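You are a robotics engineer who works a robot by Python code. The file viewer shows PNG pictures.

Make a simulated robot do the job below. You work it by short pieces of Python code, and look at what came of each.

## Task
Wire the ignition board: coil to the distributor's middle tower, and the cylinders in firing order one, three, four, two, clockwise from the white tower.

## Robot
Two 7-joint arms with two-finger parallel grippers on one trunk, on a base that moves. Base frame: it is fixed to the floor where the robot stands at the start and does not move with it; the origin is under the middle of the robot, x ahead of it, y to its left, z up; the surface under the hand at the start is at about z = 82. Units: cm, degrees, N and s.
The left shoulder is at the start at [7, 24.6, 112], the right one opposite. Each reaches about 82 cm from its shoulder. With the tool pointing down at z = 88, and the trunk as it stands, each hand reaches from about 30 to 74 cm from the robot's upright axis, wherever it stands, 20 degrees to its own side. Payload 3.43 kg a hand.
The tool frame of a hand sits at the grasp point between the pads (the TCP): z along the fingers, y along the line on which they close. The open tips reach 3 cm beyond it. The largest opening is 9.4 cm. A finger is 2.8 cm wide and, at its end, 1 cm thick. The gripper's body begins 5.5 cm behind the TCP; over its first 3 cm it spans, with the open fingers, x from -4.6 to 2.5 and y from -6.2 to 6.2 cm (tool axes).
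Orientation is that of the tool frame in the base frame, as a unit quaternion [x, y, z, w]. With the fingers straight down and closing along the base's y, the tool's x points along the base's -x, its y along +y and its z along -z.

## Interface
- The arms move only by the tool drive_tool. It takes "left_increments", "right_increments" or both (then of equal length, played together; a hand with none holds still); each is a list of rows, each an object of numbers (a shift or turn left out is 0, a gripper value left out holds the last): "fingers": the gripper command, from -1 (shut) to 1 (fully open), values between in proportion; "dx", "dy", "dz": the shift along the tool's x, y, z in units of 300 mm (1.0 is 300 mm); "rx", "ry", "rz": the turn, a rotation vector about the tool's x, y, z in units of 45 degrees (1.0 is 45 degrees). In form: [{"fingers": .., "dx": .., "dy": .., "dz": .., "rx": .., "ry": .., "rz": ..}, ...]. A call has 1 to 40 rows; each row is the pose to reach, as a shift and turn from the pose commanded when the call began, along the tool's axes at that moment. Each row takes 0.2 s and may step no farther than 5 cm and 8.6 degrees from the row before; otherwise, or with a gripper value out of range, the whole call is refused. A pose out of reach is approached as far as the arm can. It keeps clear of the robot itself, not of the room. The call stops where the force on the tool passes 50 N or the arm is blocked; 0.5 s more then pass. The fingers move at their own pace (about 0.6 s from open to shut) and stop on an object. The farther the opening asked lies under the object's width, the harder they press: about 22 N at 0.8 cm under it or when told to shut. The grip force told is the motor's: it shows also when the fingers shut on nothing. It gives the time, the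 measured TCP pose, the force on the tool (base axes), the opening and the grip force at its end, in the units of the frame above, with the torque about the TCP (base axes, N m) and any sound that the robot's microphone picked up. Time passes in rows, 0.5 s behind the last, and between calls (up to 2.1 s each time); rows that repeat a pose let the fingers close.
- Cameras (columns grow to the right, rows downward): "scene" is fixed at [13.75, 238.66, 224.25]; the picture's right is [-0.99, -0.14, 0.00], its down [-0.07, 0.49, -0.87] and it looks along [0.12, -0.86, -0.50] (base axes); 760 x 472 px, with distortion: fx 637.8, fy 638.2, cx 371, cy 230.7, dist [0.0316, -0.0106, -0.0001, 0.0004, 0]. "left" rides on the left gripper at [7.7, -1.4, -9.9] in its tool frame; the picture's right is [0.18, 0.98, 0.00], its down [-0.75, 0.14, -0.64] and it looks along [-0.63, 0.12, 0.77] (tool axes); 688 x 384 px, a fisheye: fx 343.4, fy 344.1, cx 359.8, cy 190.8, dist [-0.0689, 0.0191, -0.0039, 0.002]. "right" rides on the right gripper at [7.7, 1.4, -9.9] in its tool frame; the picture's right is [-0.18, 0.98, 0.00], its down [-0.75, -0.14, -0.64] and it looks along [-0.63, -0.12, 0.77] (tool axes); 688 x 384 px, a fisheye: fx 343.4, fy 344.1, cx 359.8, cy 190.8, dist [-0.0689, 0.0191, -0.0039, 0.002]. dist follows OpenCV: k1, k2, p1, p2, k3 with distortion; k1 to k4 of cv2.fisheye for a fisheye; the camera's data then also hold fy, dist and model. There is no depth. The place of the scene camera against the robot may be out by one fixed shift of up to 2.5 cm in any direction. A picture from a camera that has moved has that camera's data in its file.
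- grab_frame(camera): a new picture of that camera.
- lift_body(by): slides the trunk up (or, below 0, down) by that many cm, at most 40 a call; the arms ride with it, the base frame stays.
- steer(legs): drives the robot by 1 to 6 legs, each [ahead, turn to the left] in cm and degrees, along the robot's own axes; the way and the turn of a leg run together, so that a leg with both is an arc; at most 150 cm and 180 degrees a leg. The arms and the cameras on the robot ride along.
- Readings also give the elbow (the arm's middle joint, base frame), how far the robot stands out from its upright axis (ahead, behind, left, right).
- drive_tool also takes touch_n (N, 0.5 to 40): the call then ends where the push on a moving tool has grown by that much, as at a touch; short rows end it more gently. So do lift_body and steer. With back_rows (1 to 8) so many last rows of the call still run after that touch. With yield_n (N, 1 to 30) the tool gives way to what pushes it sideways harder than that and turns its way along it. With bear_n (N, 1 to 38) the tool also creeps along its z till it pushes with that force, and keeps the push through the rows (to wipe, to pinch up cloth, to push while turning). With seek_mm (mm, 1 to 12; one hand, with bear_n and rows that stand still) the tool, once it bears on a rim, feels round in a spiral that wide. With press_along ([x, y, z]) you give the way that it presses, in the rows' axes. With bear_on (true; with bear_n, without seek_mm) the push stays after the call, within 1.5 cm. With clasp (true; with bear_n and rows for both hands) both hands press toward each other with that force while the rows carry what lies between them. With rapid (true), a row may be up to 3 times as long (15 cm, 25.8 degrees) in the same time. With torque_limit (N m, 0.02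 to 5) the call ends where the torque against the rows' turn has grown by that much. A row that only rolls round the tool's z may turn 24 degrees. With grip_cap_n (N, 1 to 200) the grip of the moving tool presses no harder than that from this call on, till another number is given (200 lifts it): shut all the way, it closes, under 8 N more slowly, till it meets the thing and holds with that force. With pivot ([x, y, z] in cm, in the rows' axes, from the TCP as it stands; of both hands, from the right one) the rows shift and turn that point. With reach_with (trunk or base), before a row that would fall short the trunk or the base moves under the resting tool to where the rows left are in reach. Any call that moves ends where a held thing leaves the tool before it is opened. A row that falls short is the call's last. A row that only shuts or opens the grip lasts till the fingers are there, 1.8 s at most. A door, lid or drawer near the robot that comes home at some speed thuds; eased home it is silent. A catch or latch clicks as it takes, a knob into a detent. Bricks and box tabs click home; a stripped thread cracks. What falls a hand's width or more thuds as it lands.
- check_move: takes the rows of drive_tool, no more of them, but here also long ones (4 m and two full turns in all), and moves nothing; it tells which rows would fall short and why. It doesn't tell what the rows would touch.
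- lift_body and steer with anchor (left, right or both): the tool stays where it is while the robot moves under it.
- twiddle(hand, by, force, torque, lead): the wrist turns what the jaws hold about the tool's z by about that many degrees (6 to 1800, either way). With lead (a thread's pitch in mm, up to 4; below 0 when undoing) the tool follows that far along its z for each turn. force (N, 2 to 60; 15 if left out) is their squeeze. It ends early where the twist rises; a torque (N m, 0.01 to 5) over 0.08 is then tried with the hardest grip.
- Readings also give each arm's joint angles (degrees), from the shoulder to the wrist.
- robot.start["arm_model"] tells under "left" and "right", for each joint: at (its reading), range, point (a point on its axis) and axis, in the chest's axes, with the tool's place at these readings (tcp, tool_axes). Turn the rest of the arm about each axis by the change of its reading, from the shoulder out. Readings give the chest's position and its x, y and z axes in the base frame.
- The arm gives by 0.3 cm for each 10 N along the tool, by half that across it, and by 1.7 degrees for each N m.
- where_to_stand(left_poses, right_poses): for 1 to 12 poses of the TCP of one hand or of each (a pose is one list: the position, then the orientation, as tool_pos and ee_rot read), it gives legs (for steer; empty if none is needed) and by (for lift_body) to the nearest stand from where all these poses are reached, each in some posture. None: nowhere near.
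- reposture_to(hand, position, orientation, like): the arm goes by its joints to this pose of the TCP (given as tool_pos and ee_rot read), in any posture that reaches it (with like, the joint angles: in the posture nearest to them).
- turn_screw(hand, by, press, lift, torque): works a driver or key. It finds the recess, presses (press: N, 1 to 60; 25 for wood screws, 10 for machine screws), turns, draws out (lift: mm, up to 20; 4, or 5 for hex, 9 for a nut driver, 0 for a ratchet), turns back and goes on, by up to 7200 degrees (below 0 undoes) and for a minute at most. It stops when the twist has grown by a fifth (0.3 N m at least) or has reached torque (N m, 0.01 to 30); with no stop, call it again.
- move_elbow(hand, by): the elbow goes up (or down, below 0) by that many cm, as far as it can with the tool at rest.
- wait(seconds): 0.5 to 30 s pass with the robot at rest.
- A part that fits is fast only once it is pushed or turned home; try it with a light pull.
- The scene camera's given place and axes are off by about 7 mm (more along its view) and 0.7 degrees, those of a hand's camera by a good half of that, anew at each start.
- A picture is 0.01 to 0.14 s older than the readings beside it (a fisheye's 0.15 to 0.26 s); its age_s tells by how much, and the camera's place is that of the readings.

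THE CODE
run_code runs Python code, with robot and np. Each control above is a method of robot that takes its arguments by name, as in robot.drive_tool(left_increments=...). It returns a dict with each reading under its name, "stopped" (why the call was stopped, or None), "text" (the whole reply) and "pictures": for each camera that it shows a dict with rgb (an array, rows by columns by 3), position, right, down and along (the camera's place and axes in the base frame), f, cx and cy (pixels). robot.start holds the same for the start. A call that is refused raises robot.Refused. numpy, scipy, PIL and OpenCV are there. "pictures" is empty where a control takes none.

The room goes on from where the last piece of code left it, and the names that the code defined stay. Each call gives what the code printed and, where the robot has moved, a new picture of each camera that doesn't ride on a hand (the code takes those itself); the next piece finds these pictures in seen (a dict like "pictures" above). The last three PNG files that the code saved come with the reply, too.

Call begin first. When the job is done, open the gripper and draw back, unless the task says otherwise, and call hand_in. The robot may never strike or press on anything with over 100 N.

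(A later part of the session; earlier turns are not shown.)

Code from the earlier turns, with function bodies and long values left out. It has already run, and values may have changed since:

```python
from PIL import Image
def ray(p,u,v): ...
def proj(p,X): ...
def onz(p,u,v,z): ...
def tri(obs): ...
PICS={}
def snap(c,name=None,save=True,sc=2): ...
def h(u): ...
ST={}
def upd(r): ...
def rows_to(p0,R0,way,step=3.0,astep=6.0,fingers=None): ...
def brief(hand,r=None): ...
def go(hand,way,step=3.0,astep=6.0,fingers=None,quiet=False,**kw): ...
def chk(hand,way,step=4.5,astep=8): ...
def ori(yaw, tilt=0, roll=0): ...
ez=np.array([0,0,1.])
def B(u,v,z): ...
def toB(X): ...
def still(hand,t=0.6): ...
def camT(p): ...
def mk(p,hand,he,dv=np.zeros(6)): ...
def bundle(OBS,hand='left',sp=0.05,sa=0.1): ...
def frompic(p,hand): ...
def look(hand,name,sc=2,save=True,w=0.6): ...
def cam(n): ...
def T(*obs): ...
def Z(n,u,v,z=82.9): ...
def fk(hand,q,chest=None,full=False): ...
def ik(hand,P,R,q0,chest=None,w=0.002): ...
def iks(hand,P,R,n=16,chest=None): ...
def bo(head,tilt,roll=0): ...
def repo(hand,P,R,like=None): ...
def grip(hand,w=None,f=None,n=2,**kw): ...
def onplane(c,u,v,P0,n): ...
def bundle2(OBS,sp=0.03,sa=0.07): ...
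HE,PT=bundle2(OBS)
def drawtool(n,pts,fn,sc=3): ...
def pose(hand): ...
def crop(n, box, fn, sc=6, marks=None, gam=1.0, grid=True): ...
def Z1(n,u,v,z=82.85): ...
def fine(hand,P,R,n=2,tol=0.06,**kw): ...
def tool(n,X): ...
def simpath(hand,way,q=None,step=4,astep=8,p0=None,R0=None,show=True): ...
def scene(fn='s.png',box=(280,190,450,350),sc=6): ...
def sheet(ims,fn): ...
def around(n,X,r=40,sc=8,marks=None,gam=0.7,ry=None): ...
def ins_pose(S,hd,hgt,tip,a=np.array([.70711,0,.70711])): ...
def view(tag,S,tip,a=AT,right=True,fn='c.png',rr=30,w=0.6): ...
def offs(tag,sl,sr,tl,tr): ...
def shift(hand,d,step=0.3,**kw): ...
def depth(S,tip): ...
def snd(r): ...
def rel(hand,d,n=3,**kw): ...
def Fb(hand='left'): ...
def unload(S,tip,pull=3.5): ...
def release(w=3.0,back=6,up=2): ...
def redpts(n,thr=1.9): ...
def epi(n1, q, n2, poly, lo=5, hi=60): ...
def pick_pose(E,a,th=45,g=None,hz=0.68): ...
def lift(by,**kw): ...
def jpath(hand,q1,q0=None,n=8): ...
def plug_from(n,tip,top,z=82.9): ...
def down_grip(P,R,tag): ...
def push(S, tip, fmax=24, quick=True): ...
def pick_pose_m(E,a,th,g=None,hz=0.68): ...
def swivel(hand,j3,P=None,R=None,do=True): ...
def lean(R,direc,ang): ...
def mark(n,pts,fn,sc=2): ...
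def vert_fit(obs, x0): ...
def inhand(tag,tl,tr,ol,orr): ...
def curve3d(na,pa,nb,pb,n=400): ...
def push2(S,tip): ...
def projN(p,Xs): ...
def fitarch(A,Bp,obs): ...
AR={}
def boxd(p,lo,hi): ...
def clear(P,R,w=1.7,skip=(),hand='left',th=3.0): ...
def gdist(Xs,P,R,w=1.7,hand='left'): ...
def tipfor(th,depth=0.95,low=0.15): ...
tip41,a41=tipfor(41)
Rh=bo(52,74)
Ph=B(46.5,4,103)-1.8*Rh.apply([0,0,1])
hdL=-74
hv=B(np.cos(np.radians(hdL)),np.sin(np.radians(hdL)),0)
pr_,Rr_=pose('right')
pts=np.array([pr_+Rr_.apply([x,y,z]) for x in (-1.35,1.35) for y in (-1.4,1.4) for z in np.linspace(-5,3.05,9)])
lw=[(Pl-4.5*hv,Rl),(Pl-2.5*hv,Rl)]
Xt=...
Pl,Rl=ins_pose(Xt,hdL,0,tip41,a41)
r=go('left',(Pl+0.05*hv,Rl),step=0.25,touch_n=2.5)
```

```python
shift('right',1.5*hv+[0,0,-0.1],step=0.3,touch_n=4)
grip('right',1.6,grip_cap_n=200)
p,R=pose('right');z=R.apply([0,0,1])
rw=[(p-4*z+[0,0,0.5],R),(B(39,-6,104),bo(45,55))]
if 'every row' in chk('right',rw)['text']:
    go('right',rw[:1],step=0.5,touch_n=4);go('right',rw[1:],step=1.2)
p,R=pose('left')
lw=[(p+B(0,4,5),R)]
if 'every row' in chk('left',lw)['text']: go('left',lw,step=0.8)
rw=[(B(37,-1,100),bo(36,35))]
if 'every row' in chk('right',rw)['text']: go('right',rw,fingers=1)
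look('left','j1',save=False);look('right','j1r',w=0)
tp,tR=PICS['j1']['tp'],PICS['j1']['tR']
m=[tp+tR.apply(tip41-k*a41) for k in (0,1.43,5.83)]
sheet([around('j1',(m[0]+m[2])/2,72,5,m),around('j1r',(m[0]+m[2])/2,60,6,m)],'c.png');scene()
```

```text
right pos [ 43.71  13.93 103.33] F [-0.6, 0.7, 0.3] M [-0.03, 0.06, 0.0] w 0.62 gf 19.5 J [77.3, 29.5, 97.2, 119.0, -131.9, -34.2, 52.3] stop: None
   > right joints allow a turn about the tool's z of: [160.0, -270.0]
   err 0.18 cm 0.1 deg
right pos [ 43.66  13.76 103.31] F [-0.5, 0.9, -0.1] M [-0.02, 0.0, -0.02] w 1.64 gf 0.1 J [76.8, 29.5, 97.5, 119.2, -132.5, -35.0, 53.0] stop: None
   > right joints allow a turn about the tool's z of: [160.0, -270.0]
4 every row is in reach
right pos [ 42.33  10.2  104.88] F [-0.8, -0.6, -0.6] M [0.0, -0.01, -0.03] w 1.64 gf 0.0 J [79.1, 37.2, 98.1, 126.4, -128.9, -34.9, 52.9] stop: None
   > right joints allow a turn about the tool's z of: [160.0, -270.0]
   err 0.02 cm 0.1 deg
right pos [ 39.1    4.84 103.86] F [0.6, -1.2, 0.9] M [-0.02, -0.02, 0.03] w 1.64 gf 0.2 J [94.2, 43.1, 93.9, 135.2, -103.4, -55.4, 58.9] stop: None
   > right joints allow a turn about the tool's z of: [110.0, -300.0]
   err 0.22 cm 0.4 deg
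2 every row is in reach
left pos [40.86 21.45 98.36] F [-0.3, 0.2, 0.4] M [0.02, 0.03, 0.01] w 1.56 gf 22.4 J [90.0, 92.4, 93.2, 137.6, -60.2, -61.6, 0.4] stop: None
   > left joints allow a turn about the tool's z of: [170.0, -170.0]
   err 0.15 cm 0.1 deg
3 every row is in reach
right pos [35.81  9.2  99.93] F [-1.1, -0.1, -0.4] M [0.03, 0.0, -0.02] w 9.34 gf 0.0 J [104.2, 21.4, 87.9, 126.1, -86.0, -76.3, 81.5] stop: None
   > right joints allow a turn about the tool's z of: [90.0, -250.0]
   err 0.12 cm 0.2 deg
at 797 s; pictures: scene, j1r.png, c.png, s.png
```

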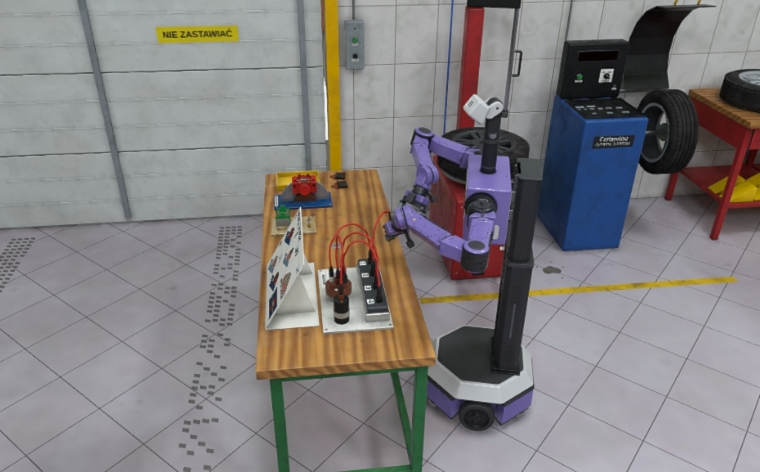

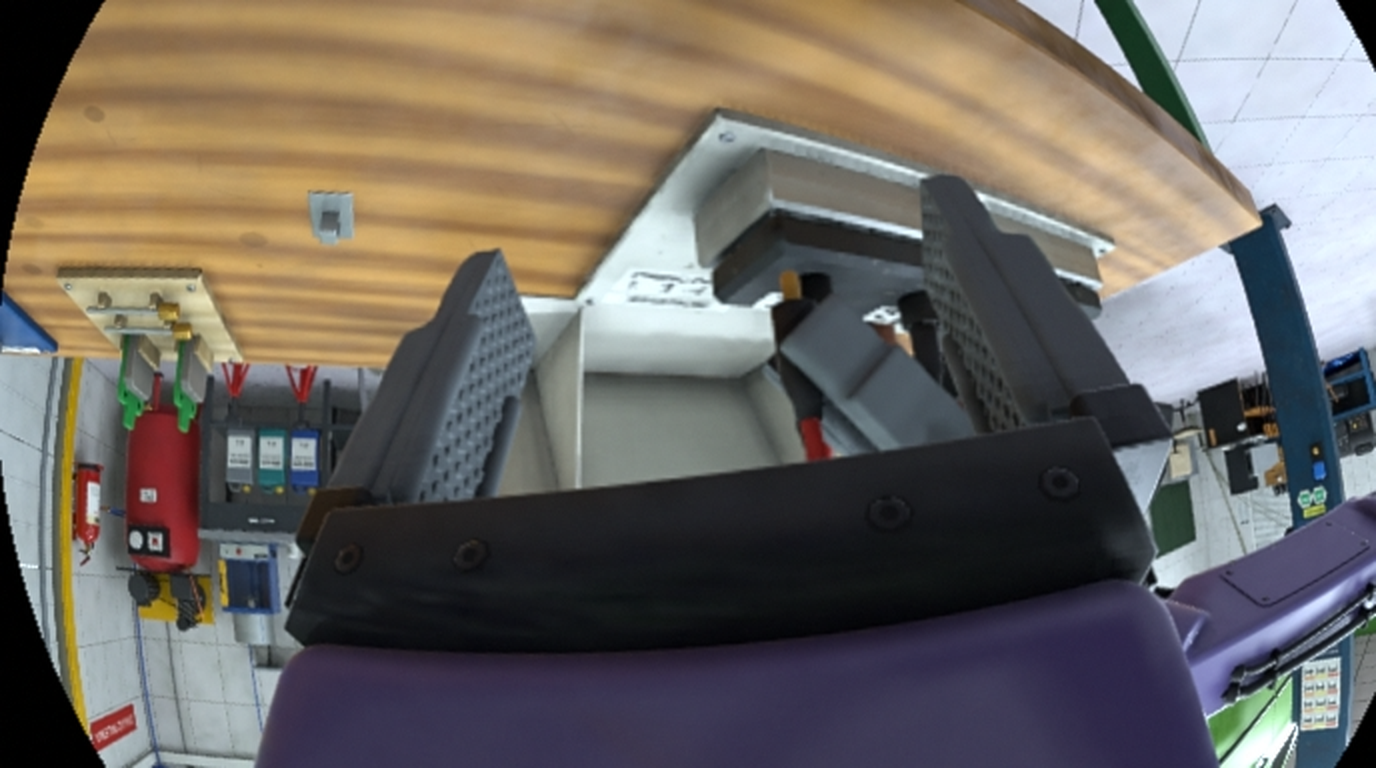

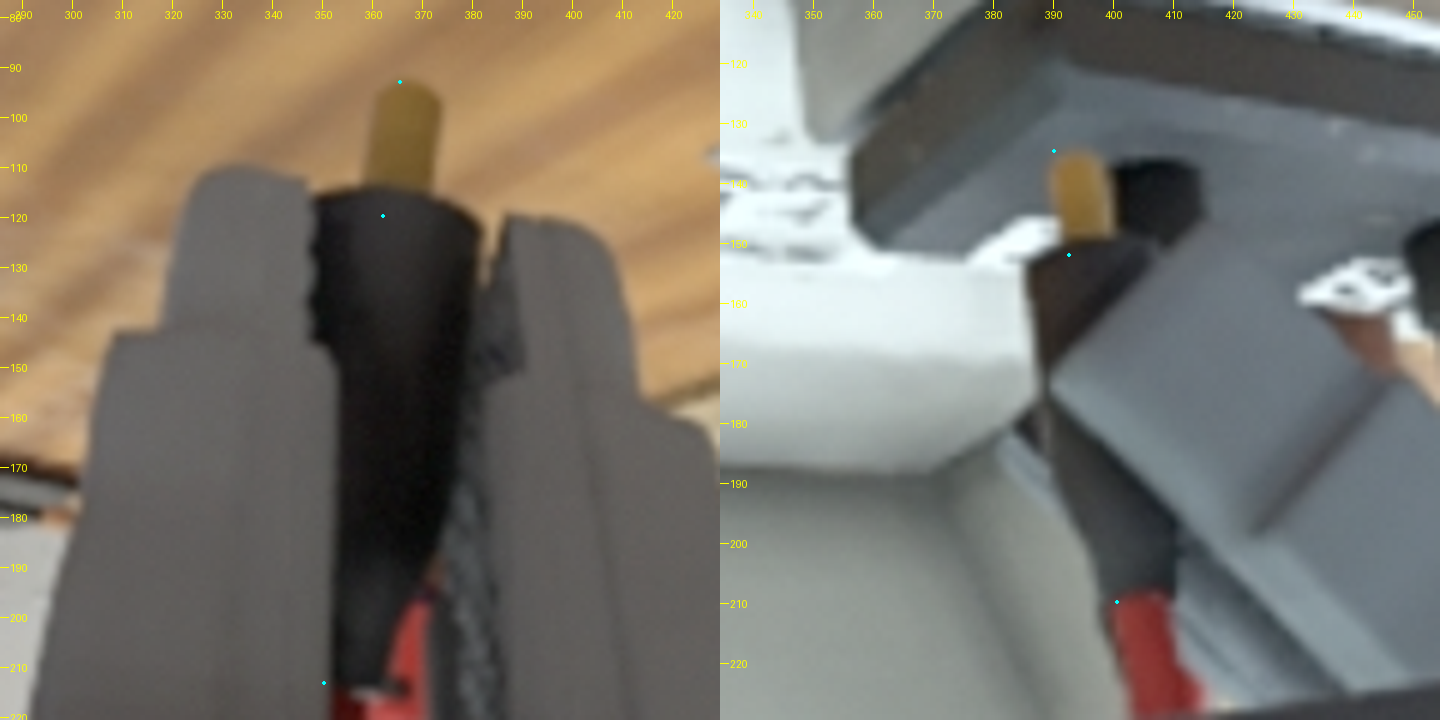

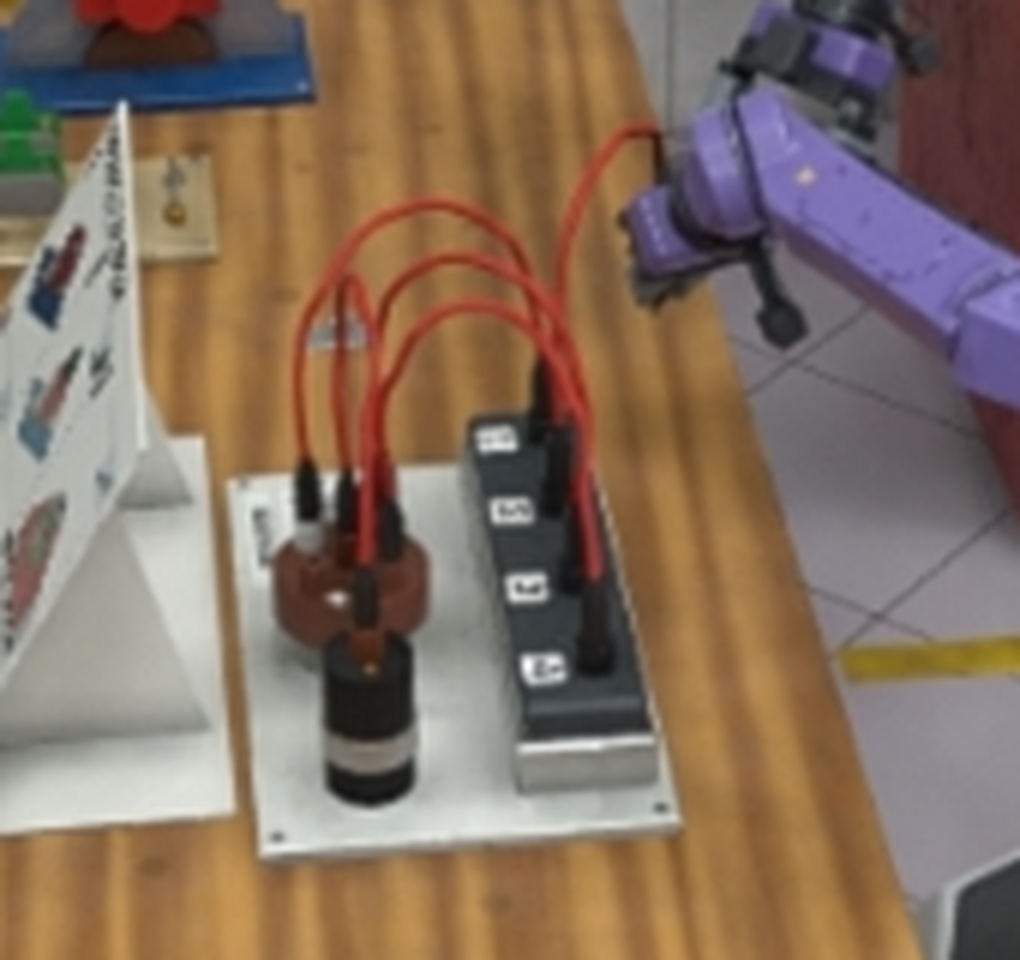

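```python
tipT,aT=inhand('j1',(367.3,92.4),(393.7,134.7),(351.5,213.5),(404.5,209))
aT=np.array([aT[0],0,aT[2]]);aT/=np.linalg.norm(aT)
S=PT['D2']
wp=[(44,16,96,-72),(43,26,100,-70),(46,35,106,-68),(52,40,110,-66),(59,41,110,-64),(62,40,105,-62),(63.8,38.5,100,-60),(66.2,36.3,96.5,-59),(68.6,33,94.2,-59),(70.29,30.23,93.3,-59),(70.29,30.23,92.1,-59),(70.29,30.23,89.9,-59)]
way=[ins_pose(B(u,v,z),hd_,0,tipT,aT) for u,v,z,hd_ in wp]
top2=PT['P2']+4.4*ez
def taut(X):
    # shortest way from the P2 boot over arches 3 and 4 (approximate)
    a,b=top2,X;pts=[a]
    d=(b-a)[:2];L=np.linalg.norm(d);d/=L;n=np.array([-d[1],d[0]])
    cr=[]
    for k in ('3','4'):
        C=AR[k];s=(C[:,:2]-a[:2])@n
        for i in np.where(s[:-1]*s[1:]<0)[0]:
            t=(C[i,:2]-a[:2])@d
            if 0<t<L: cr.append((t,C[i,2]+0.7))
    P=[(0,a[2])]+sorted(cr)+[(L,b[2])]
    H=[]
    for q in P:
        while len(H)>=2 and (H[-1][0]-H[-2][0])*(q[1]-H[-2][1])-(H[-1][1]-H[-2][1])*(q[0]-H[-2][0])>=0: H.pop()
        H.append(q)
    return np.linalg.norm(np.diff(np.array(H),axis=0),axis=1).sum()
for w_,(P,R) in zip(wp,way):
    X=B(*w_[:3]);plug=np.array([X+k*ez for k in np.linspace(0,5.83,7)])
    dm={k:round(float(np.linalg.norm(C[:,None]-plug[None],axis=2).min()-1.2),1) for k,C in AR.items()}
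    print(w_,clear(P,R,1.65,th=2),' plug-arch',min(dm.values()),' taut %.1f'%taut(X+5.83*ez))
q=simpath('left',way)
r=chk('left',way)
```

```text
tip [1.74 0.03 4.75] top [-2.04  0.01  0.37] L 5.79 a [0.65 0.   0.76] theta 40.7 [array([-0.4, -1. ]), array([-0.2,  0.6])] [array([-0.1, -0.9]), array([-0. ,  0.6])]
(44, 16, 96, -72) |  plug-arch 9.0  taut 14.0
(43, 26, 100, -70) |  plug-arch 11.5  taut 15.1
(46, 35, 106, -68) |  plug-arch 7.4  taut 21.2
(52, 40, 110, -66) |  plug-arch 5.8  taut 25.9
(59, 41, 110, -64) |  plug-arch 6.2  taut 27.7
(62, 40, 105, -62) |  plug-arch 4.2  taut 27.4
(63.8, 38.5, 100, -60) | aC 1.9(fing)  plug-arch 3.3  taut 29.8
(66.2, 36.3, 96.5, -59) | aC 0.0(rail)  plug-arch 2.7  taut 33.1
(68.6, 33, 94.2, -59) | a4 0.3(fing) aC -1.3(house)  plug-arch 1.7  taut 32.6
(70.29, 30.23, 93.3, -59) M 0.8(tip) D4 1.5(fing) | a4 -1.0(rail) aC -0.9(wrist)  plug-arch 1.8  taut 32.5
(70.29, 30.23, 92.1, -59) M 0.6(tip) D4 1.0(fing) | a4 -0.6(rail) aC -0.7(wrist)  plug-arch 1.8  taut 33.5
(70.29, 30.23, 89.9, -59) M 0.5(fing) D4 0.8(fing) C 1.2(house) | a4 -0.2(rail) aC -0.6(ball)  plug-arch 2.3  taut 35.3
[ 43.42  17.69 100.74] [ 93. 111.  95. 139. -45. -71. -12.] maxerr 0.00 maxstep 6 elbow [ 14.  51. 111.]
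[ 42.37  27.67 104.74] [ 96. 123. 101. 132. -27. -90. -19.] maxerr 0.00 maxstep 7 elbow [  8.  50. 110.]
[ 45.31  36.64 110.74] [  94.  118.  111.  111.  -14. -108.  -17.] maxerr 0.00 maxstep 7 elbow [ 10.  51. 112.]
[ 51.25  41.62 114.74] [  90.  104.  119.   89.  -13. -121.  -11.] maxerr 0.00 maxstep 8 elbow [ 17.  51. 113.]
[ 58.2   42.59 114.74] [  91.   90.  121.   73.  -19. -124.  -11.] maxerr 0.00 maxstep 9 elbow [ 24.  49. 113.]
[ 61.14  41.56 109.74] [  86.   90.  116.   74.  -25. -110.  -21.] maxerr 0.00 maxstep 8 elbow [ 24.  49. 112.]
[ 62.89  40.03 104.74] [ 82.  91. 111.  77. -30. -96. -28.] maxerr 0.00 maxstep 7 elbow [ 24.  49. 112.]
[ 65.26  37.81 101.24] [ 79.  87. 109.  76. -33. -88. -31.] maxerr 0.00 maxstep 4 elbow [ 26.  48. 111.]
[67.66 34.51 98.94] [ 78.  82. 108.  75. -37. -83. -32.] maxerr 0.00 maxstep 3 elbow [ 28.  47. 111.]
[69.35 31.74 98.04] [ 78.  78. 107.  73. -40. -80. -30.] maxerr 0.00 maxstep 4 elbow [ 30.  46. 110.]
[69.35 31.74 96.84] [ 76.  78. 107.  74. -40. -78. -32.] maxerr 0.00 maxstep 2 elbow [ 30.  46. 110.]
[69.35 31.74 94.64] [ 74.  78. 106.  73. -40. -75. -35.] maxerr 0.00 maxstep 3 elbow [ 30.  46. 110.]
23 every row is in reach
at 797 s; pictures: scene
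```

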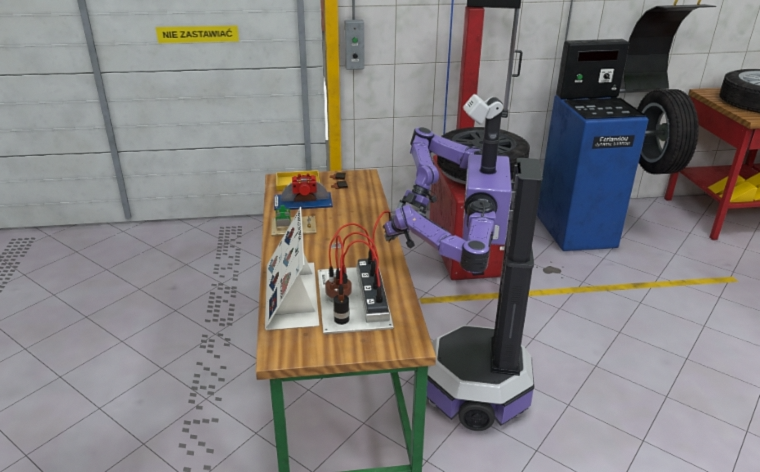

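```python
r=go('left',way[:5],step=1.6,astep=3)
rw=[(B(41,15,105),bo(36,55))]
if 'every row' in chk('right',rw)['text']: go('right',rw)
look('left','k1');look('right','k1r',w=0);scene(box=(290,180,440,330));print(Fb())
```

```text
left pos [ 44.07  57.2  114.58] F [0.0, 1.1, -0.3] M [0.07, 0.01, 0.01] w 1.56 gf 22.0 J [88.2, 90.6, 122.9, 73.0, -19.2, -123.1, -11.9] stop: None
   > left joints allow a turn about the tool's z of: [160.0, -180.0]
   err 0.34 cm 0.4 deg
4 every row is in reach
right pos [ 35.17  25.63 105.02] F [0.2, 0.3, 0.0] M [-0.02, -0.01, -0.03] w 9.34 gf 0.1 J [103.8, -5.4, 90.2, 105.6, -109.3, -72.5, 95.2] stop: None
   > right joints allow a turn about the tool's z of: [100.0, -280.0]
   err 0.13 cm 0.3 deg
[-0.25  0.59 -1.6 ]
at 806 s; pictures: scene, k1.png, k1r.png, s.png
```

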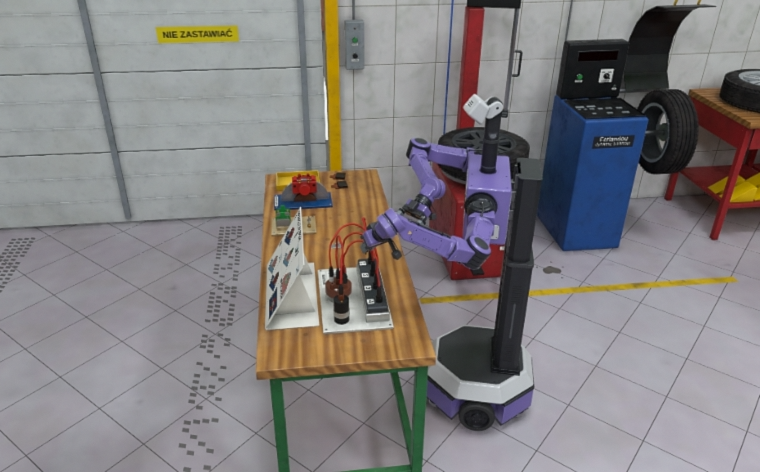

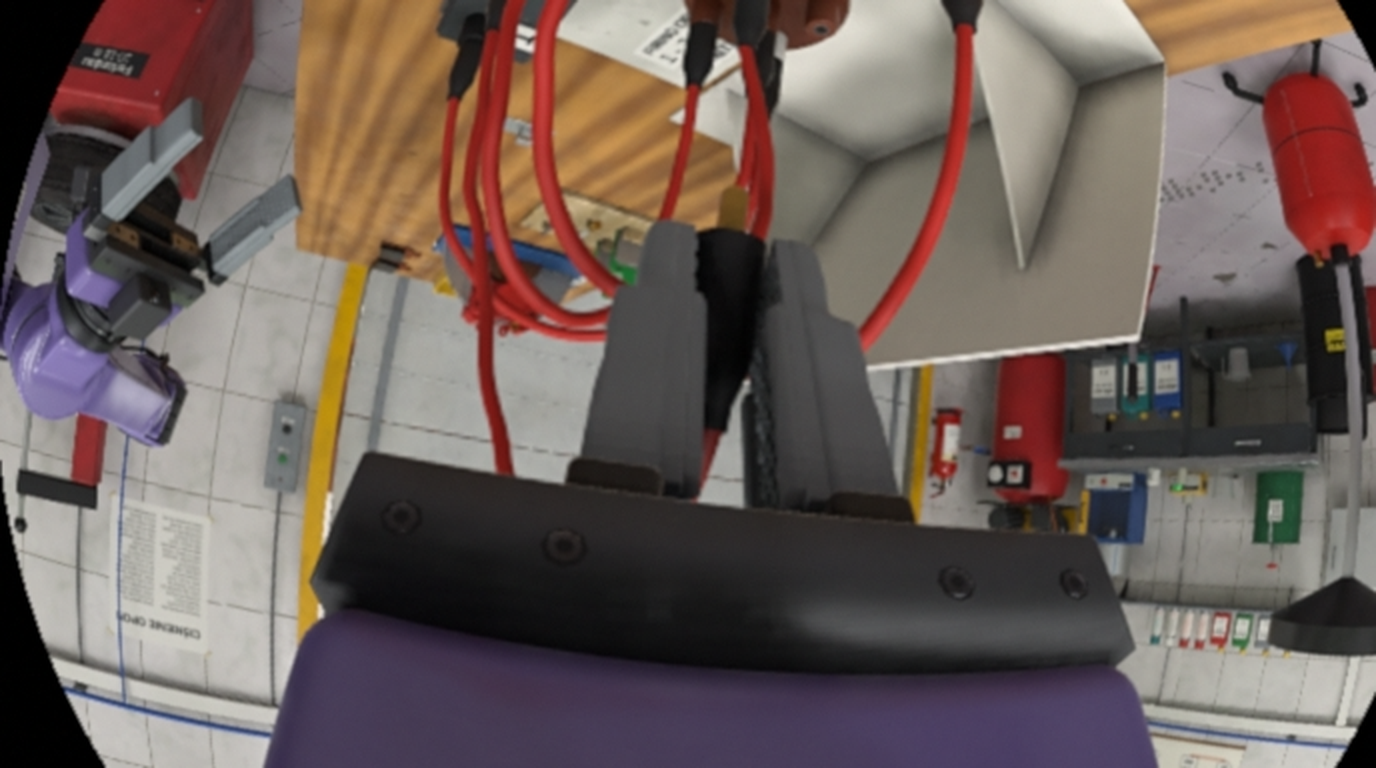

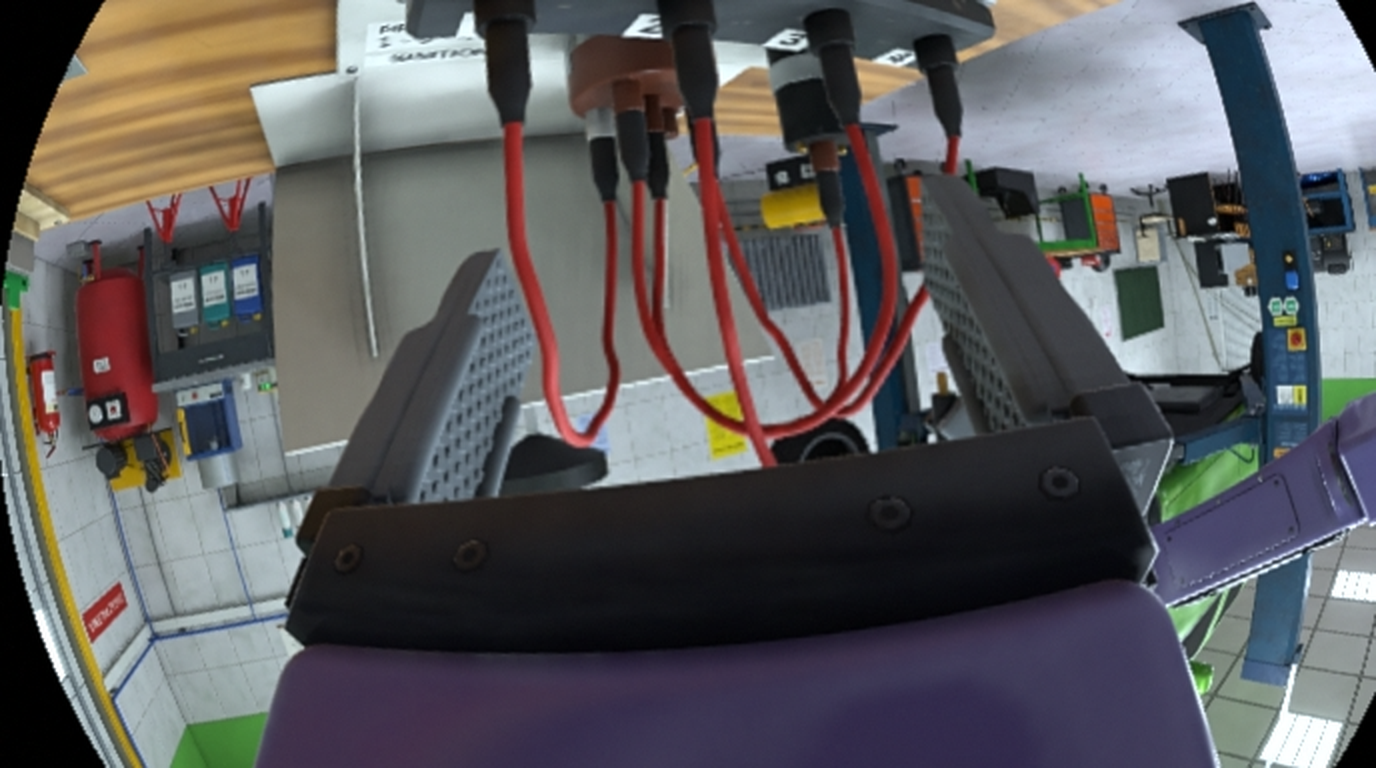

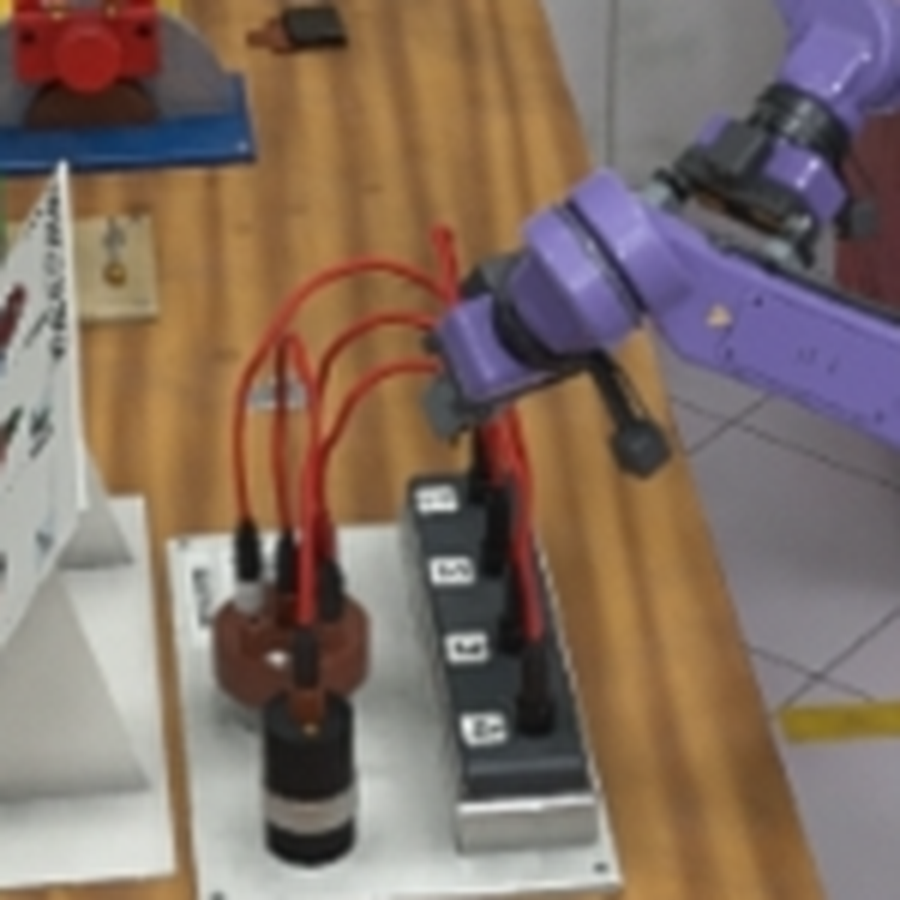

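```python
r=go('left',way[5:8],step=0.8,astep=2,touch_n=4)
look('left','k2');look('right','k2r',w=0);scene(box=(290,190,440,340));print(Fb())
```

```text
left pos [ 52.43  54.24 101.02] F [0.1, -0.9, 0.8] M [0.01, -0.03, -0.01] w 1.56 gf 21.8 J [79.5, 87.2, 108.2, 76.3, -33.2, -87.6, -31.3] stop: None
   > left joints allow a turn about the tool's z of: [140.0, -200.0]
   err 0.24 cm 0.1 deg
[ 0.29  0.65 -0.6 ]
at 814 s; pictures: scene, k2.png, k2r.png, s.png
```

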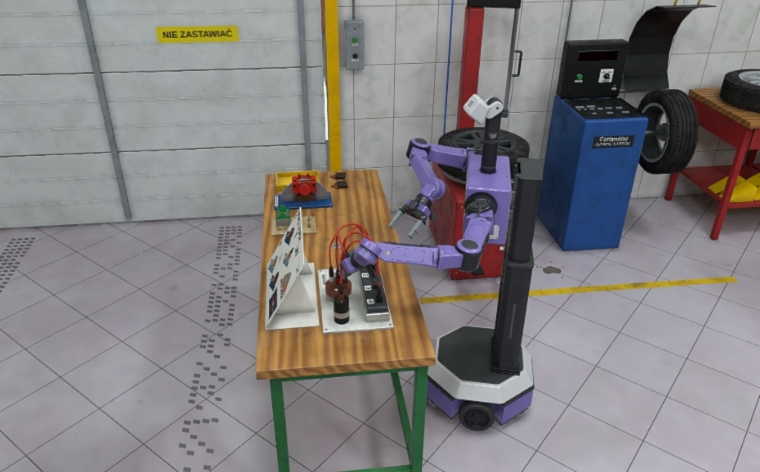

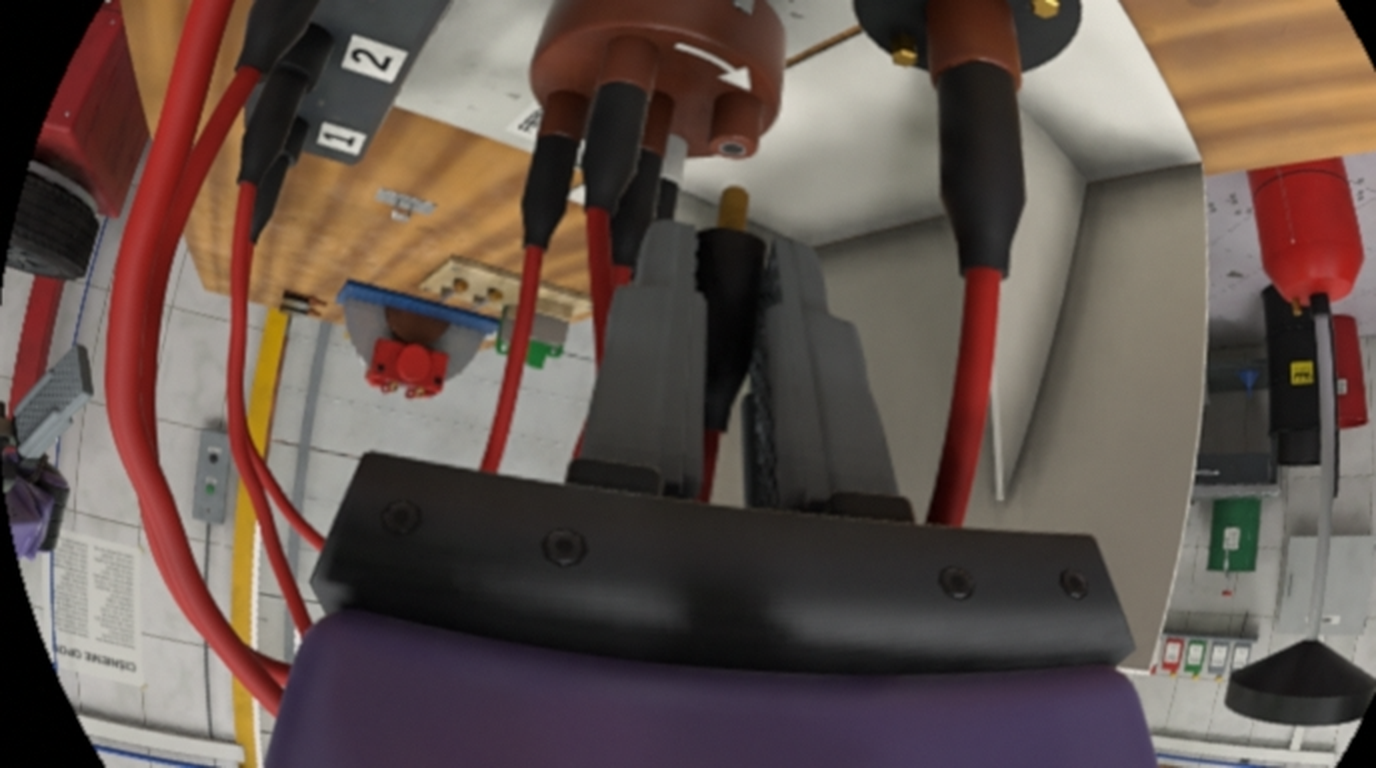

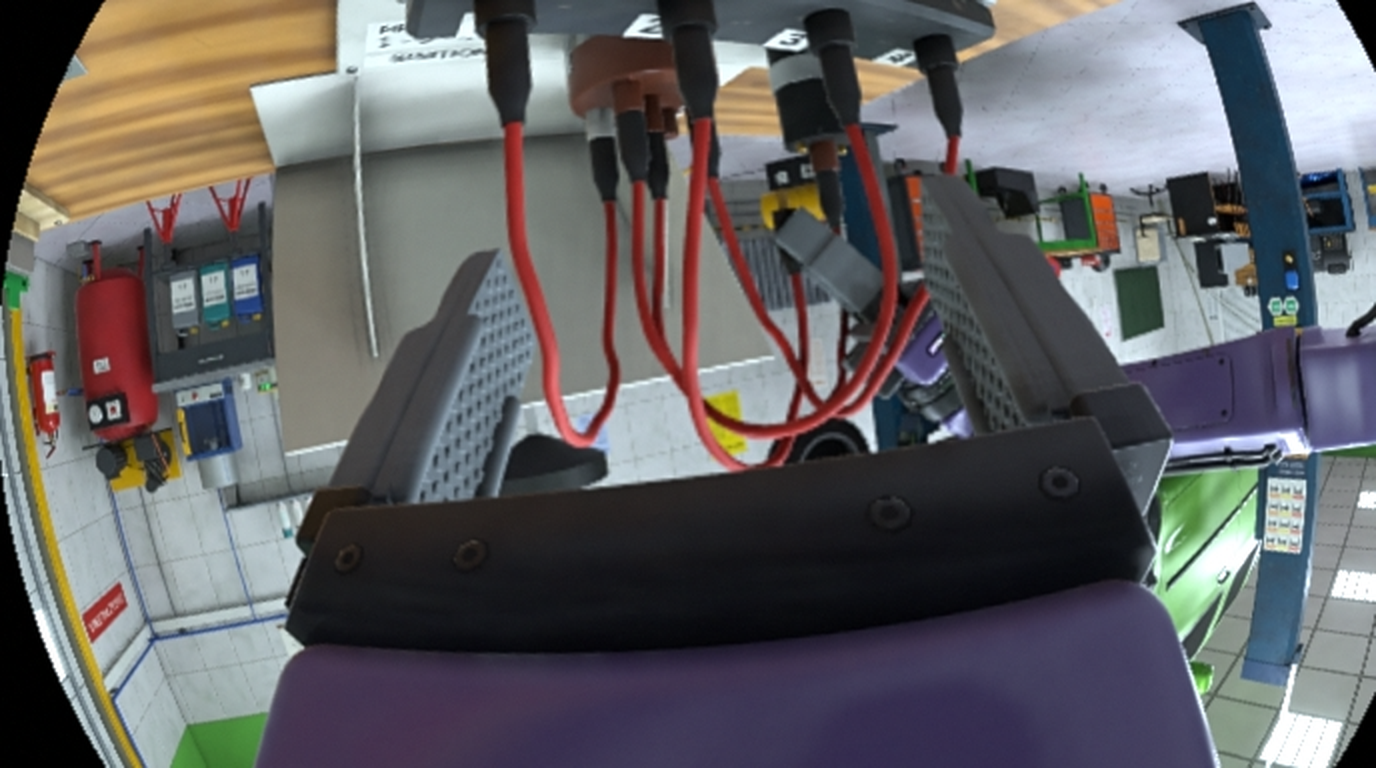

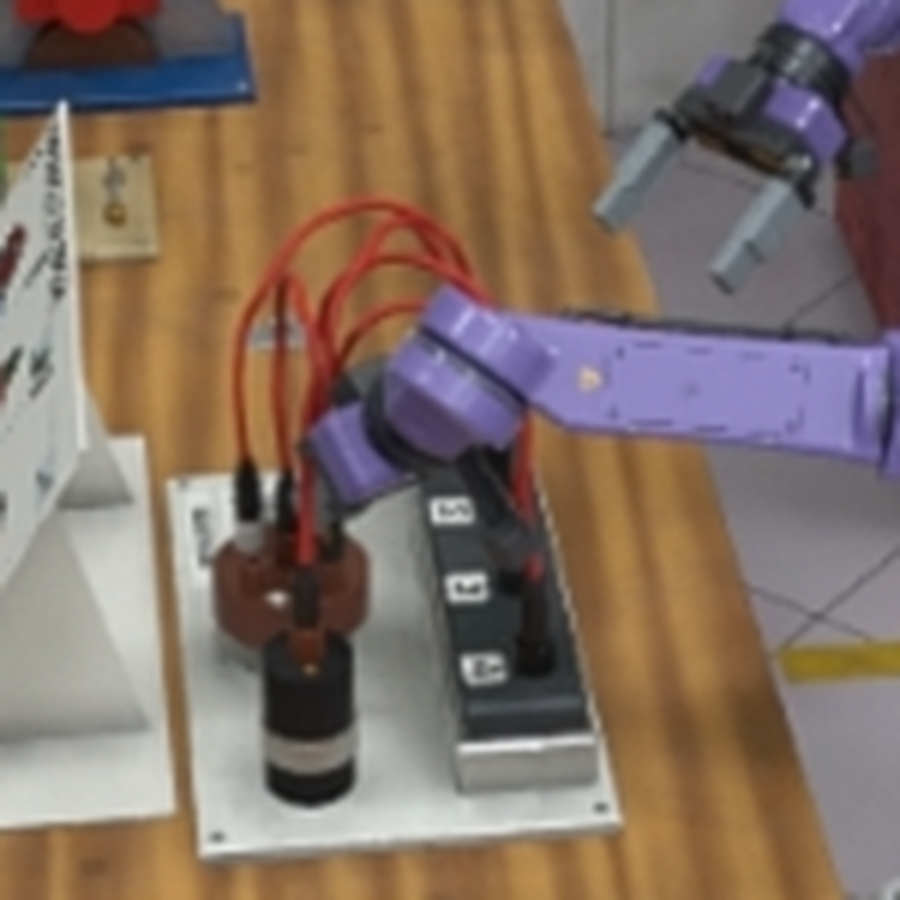

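```python
rw=[(B(43,1,104),bo(55,48)),(B(59.5,3.5,100),bo(66,42))]
simpath('right',rw)
print(clear(*rw[-1],w=9.4,hand='right',th=5))
if 'every row' in chk('right',rw)['text']: go('right',rw,step=2.5)
r=go('left',way[8:10],step=0.4,astep=2,touch_n=4)
print(Fb())
if not r['stopped']:
    go('left',ins_pose(S,-59,0.9,tipT,aT),step=0.2,touch_n=4)
view('k3',S,tipT,aT,rr=20);scene(box=(290,190,440,340))
```

```text
[ 43.   1. 104.] [ 96.  25.  94. 116. -87. -57.  43.] maxerr 0.00 maxstep 15 elbow [ 24. -42. 114.]
[ 59.5   3.5 100. ] [ 87.  -2. 101.  60. -63. -69.  -5.] maxerr 0.00 maxstep 15 elbow [ 29. -30. 110.]
|
8 every row is in reach
right pos [ 56.33  19.95 100.04] F [-1.5, 1.2, 0.1] M [-0.02, -0.01, 0.01] w 9.34 gf 0.1 J [88.7, -2.6, 98.2, 58.5, -60.0, -67.2, -7.2] stop: None
   > right joints allow a turn about the tool's z of: [220.0, -170.0]
   err 0.18 cm 0.2 deg
left pos [57.3  50.35 98.51] F [0.9, 1.4, 2.3] M [0.21, 0.05, -0.07] w 1.56 gf 22.1 J [79.9, 79.0, 105.5, 73.8, -38.9, -80.9, -30.3] stop: stopped in row 21 (left hand): the force on the tool changed by as much as was asked; the commanded pose now lies on the row's line, as far along as the tool got
   > left joints allow a turn about the tool's z of: [140.0, -200.0]
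   > stopped in row 21 (left hand): the force on the tool changed by as much as was asked; the commanded pose now lies on the row's line, as far along as the tool got
   err 1.07 cm 0.4 deg
[1.25 1.1  2.3 ]
tip-socket (bench) [-0.41  0.79  2.63] axis [ 0.    0.01 -1.  ] F [0.91 0.26 3.5 ] socket px [368.33  55.79] tip px [366.92  91.39]
at 823 s; pictures: scene, c.png, s.png
```

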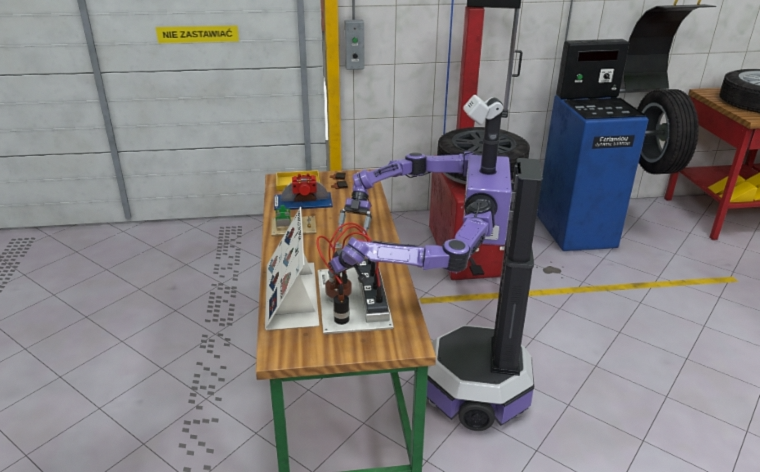

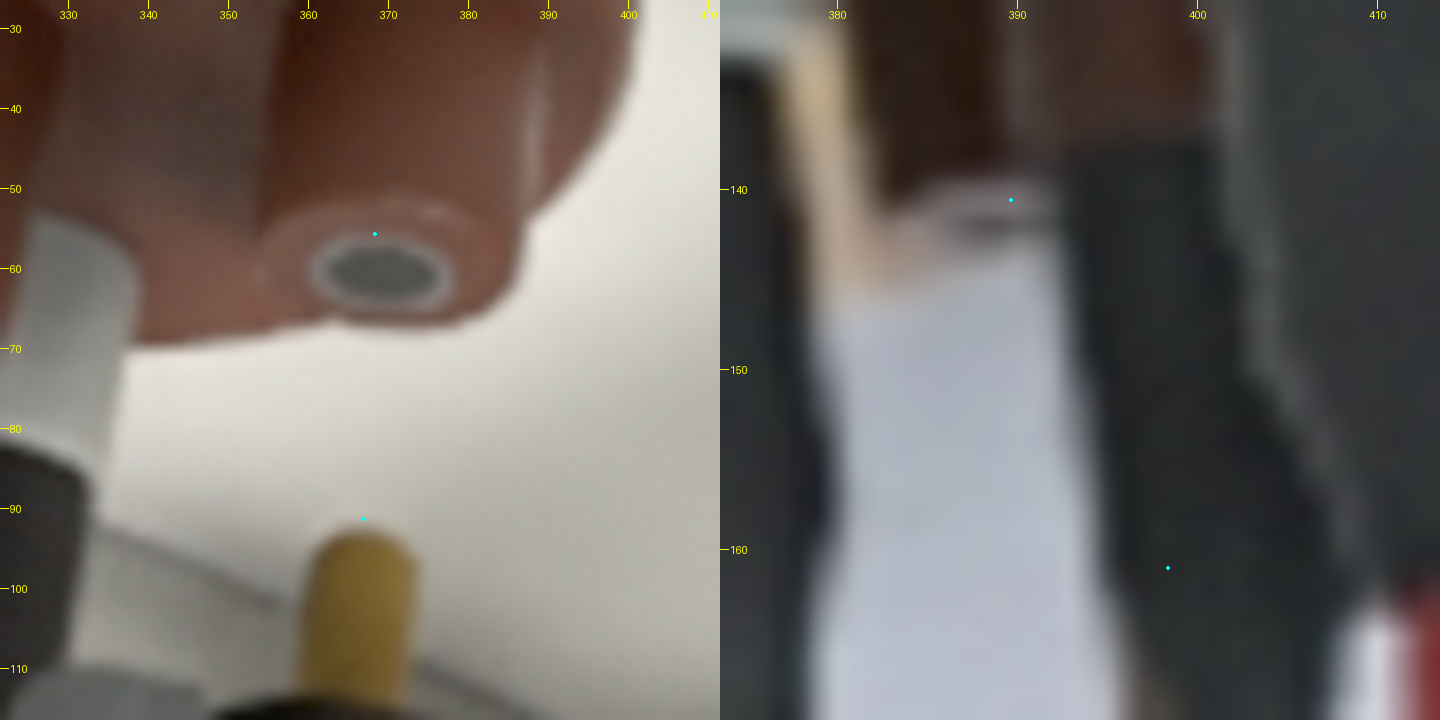

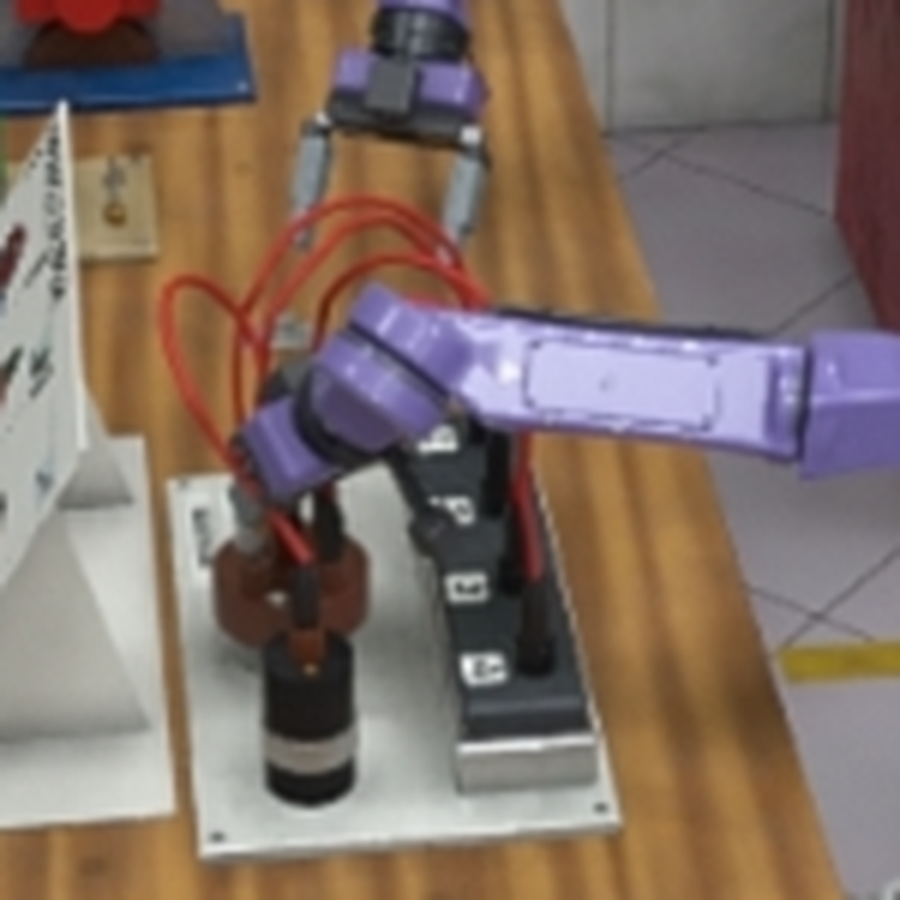

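```python
r=upd(robot.wait(seconds=3))
F=np.array(ST['left_ft_force']);Mq=np.array(ST['left_ft_torque']) if 'left_ft_torque' in ST else None
print([k for k in ST if 'left' in k])
print(toB(F),None if Mq is None else toB(Mq))
p,R=pose('left');print(toB(p))
look('left','k4',w=0);look('right','k4r',w=0)
ims=[]
acc=np.zeros((472,760,3))
for i in range(6): acc+=robot.grab_frame(camera='scene')['pictures']['scene']['rgb']
Image.fromarray((acc/6).astype(np.uint8)).crop((310,225,390,315)).resize((960,1080),Image.BICUBIC).save('s.png')
```

```text
['left_tool_pos', 'left_ee_rot', 'left_ft_force', 'left_moment', 'left_grip_width', 'left_finger_force', 'left_joint angles', 'left_elbow', 'trunk travel left (down, up)', "left joints allow a turn about the tool's z of", 'left_mean force', 'stopped in row 6 (left hand)', 'stopped in row 19 (left hand)', 'left hand out of reach, approached as far as the arm can', 'stopped in row 21 (left hand)', 'stopped in row 10 (left hand)', 'stopped in row 14 (left hand)', 'stopped in row 11 (left hand)', 'stopped in row 22 (left hand)']
[0.51 0.69 2.5 ] None
[68.92 32.5  98.64]
at 826 s; pictures: scene, k4.png, k4r.png, s.png
```

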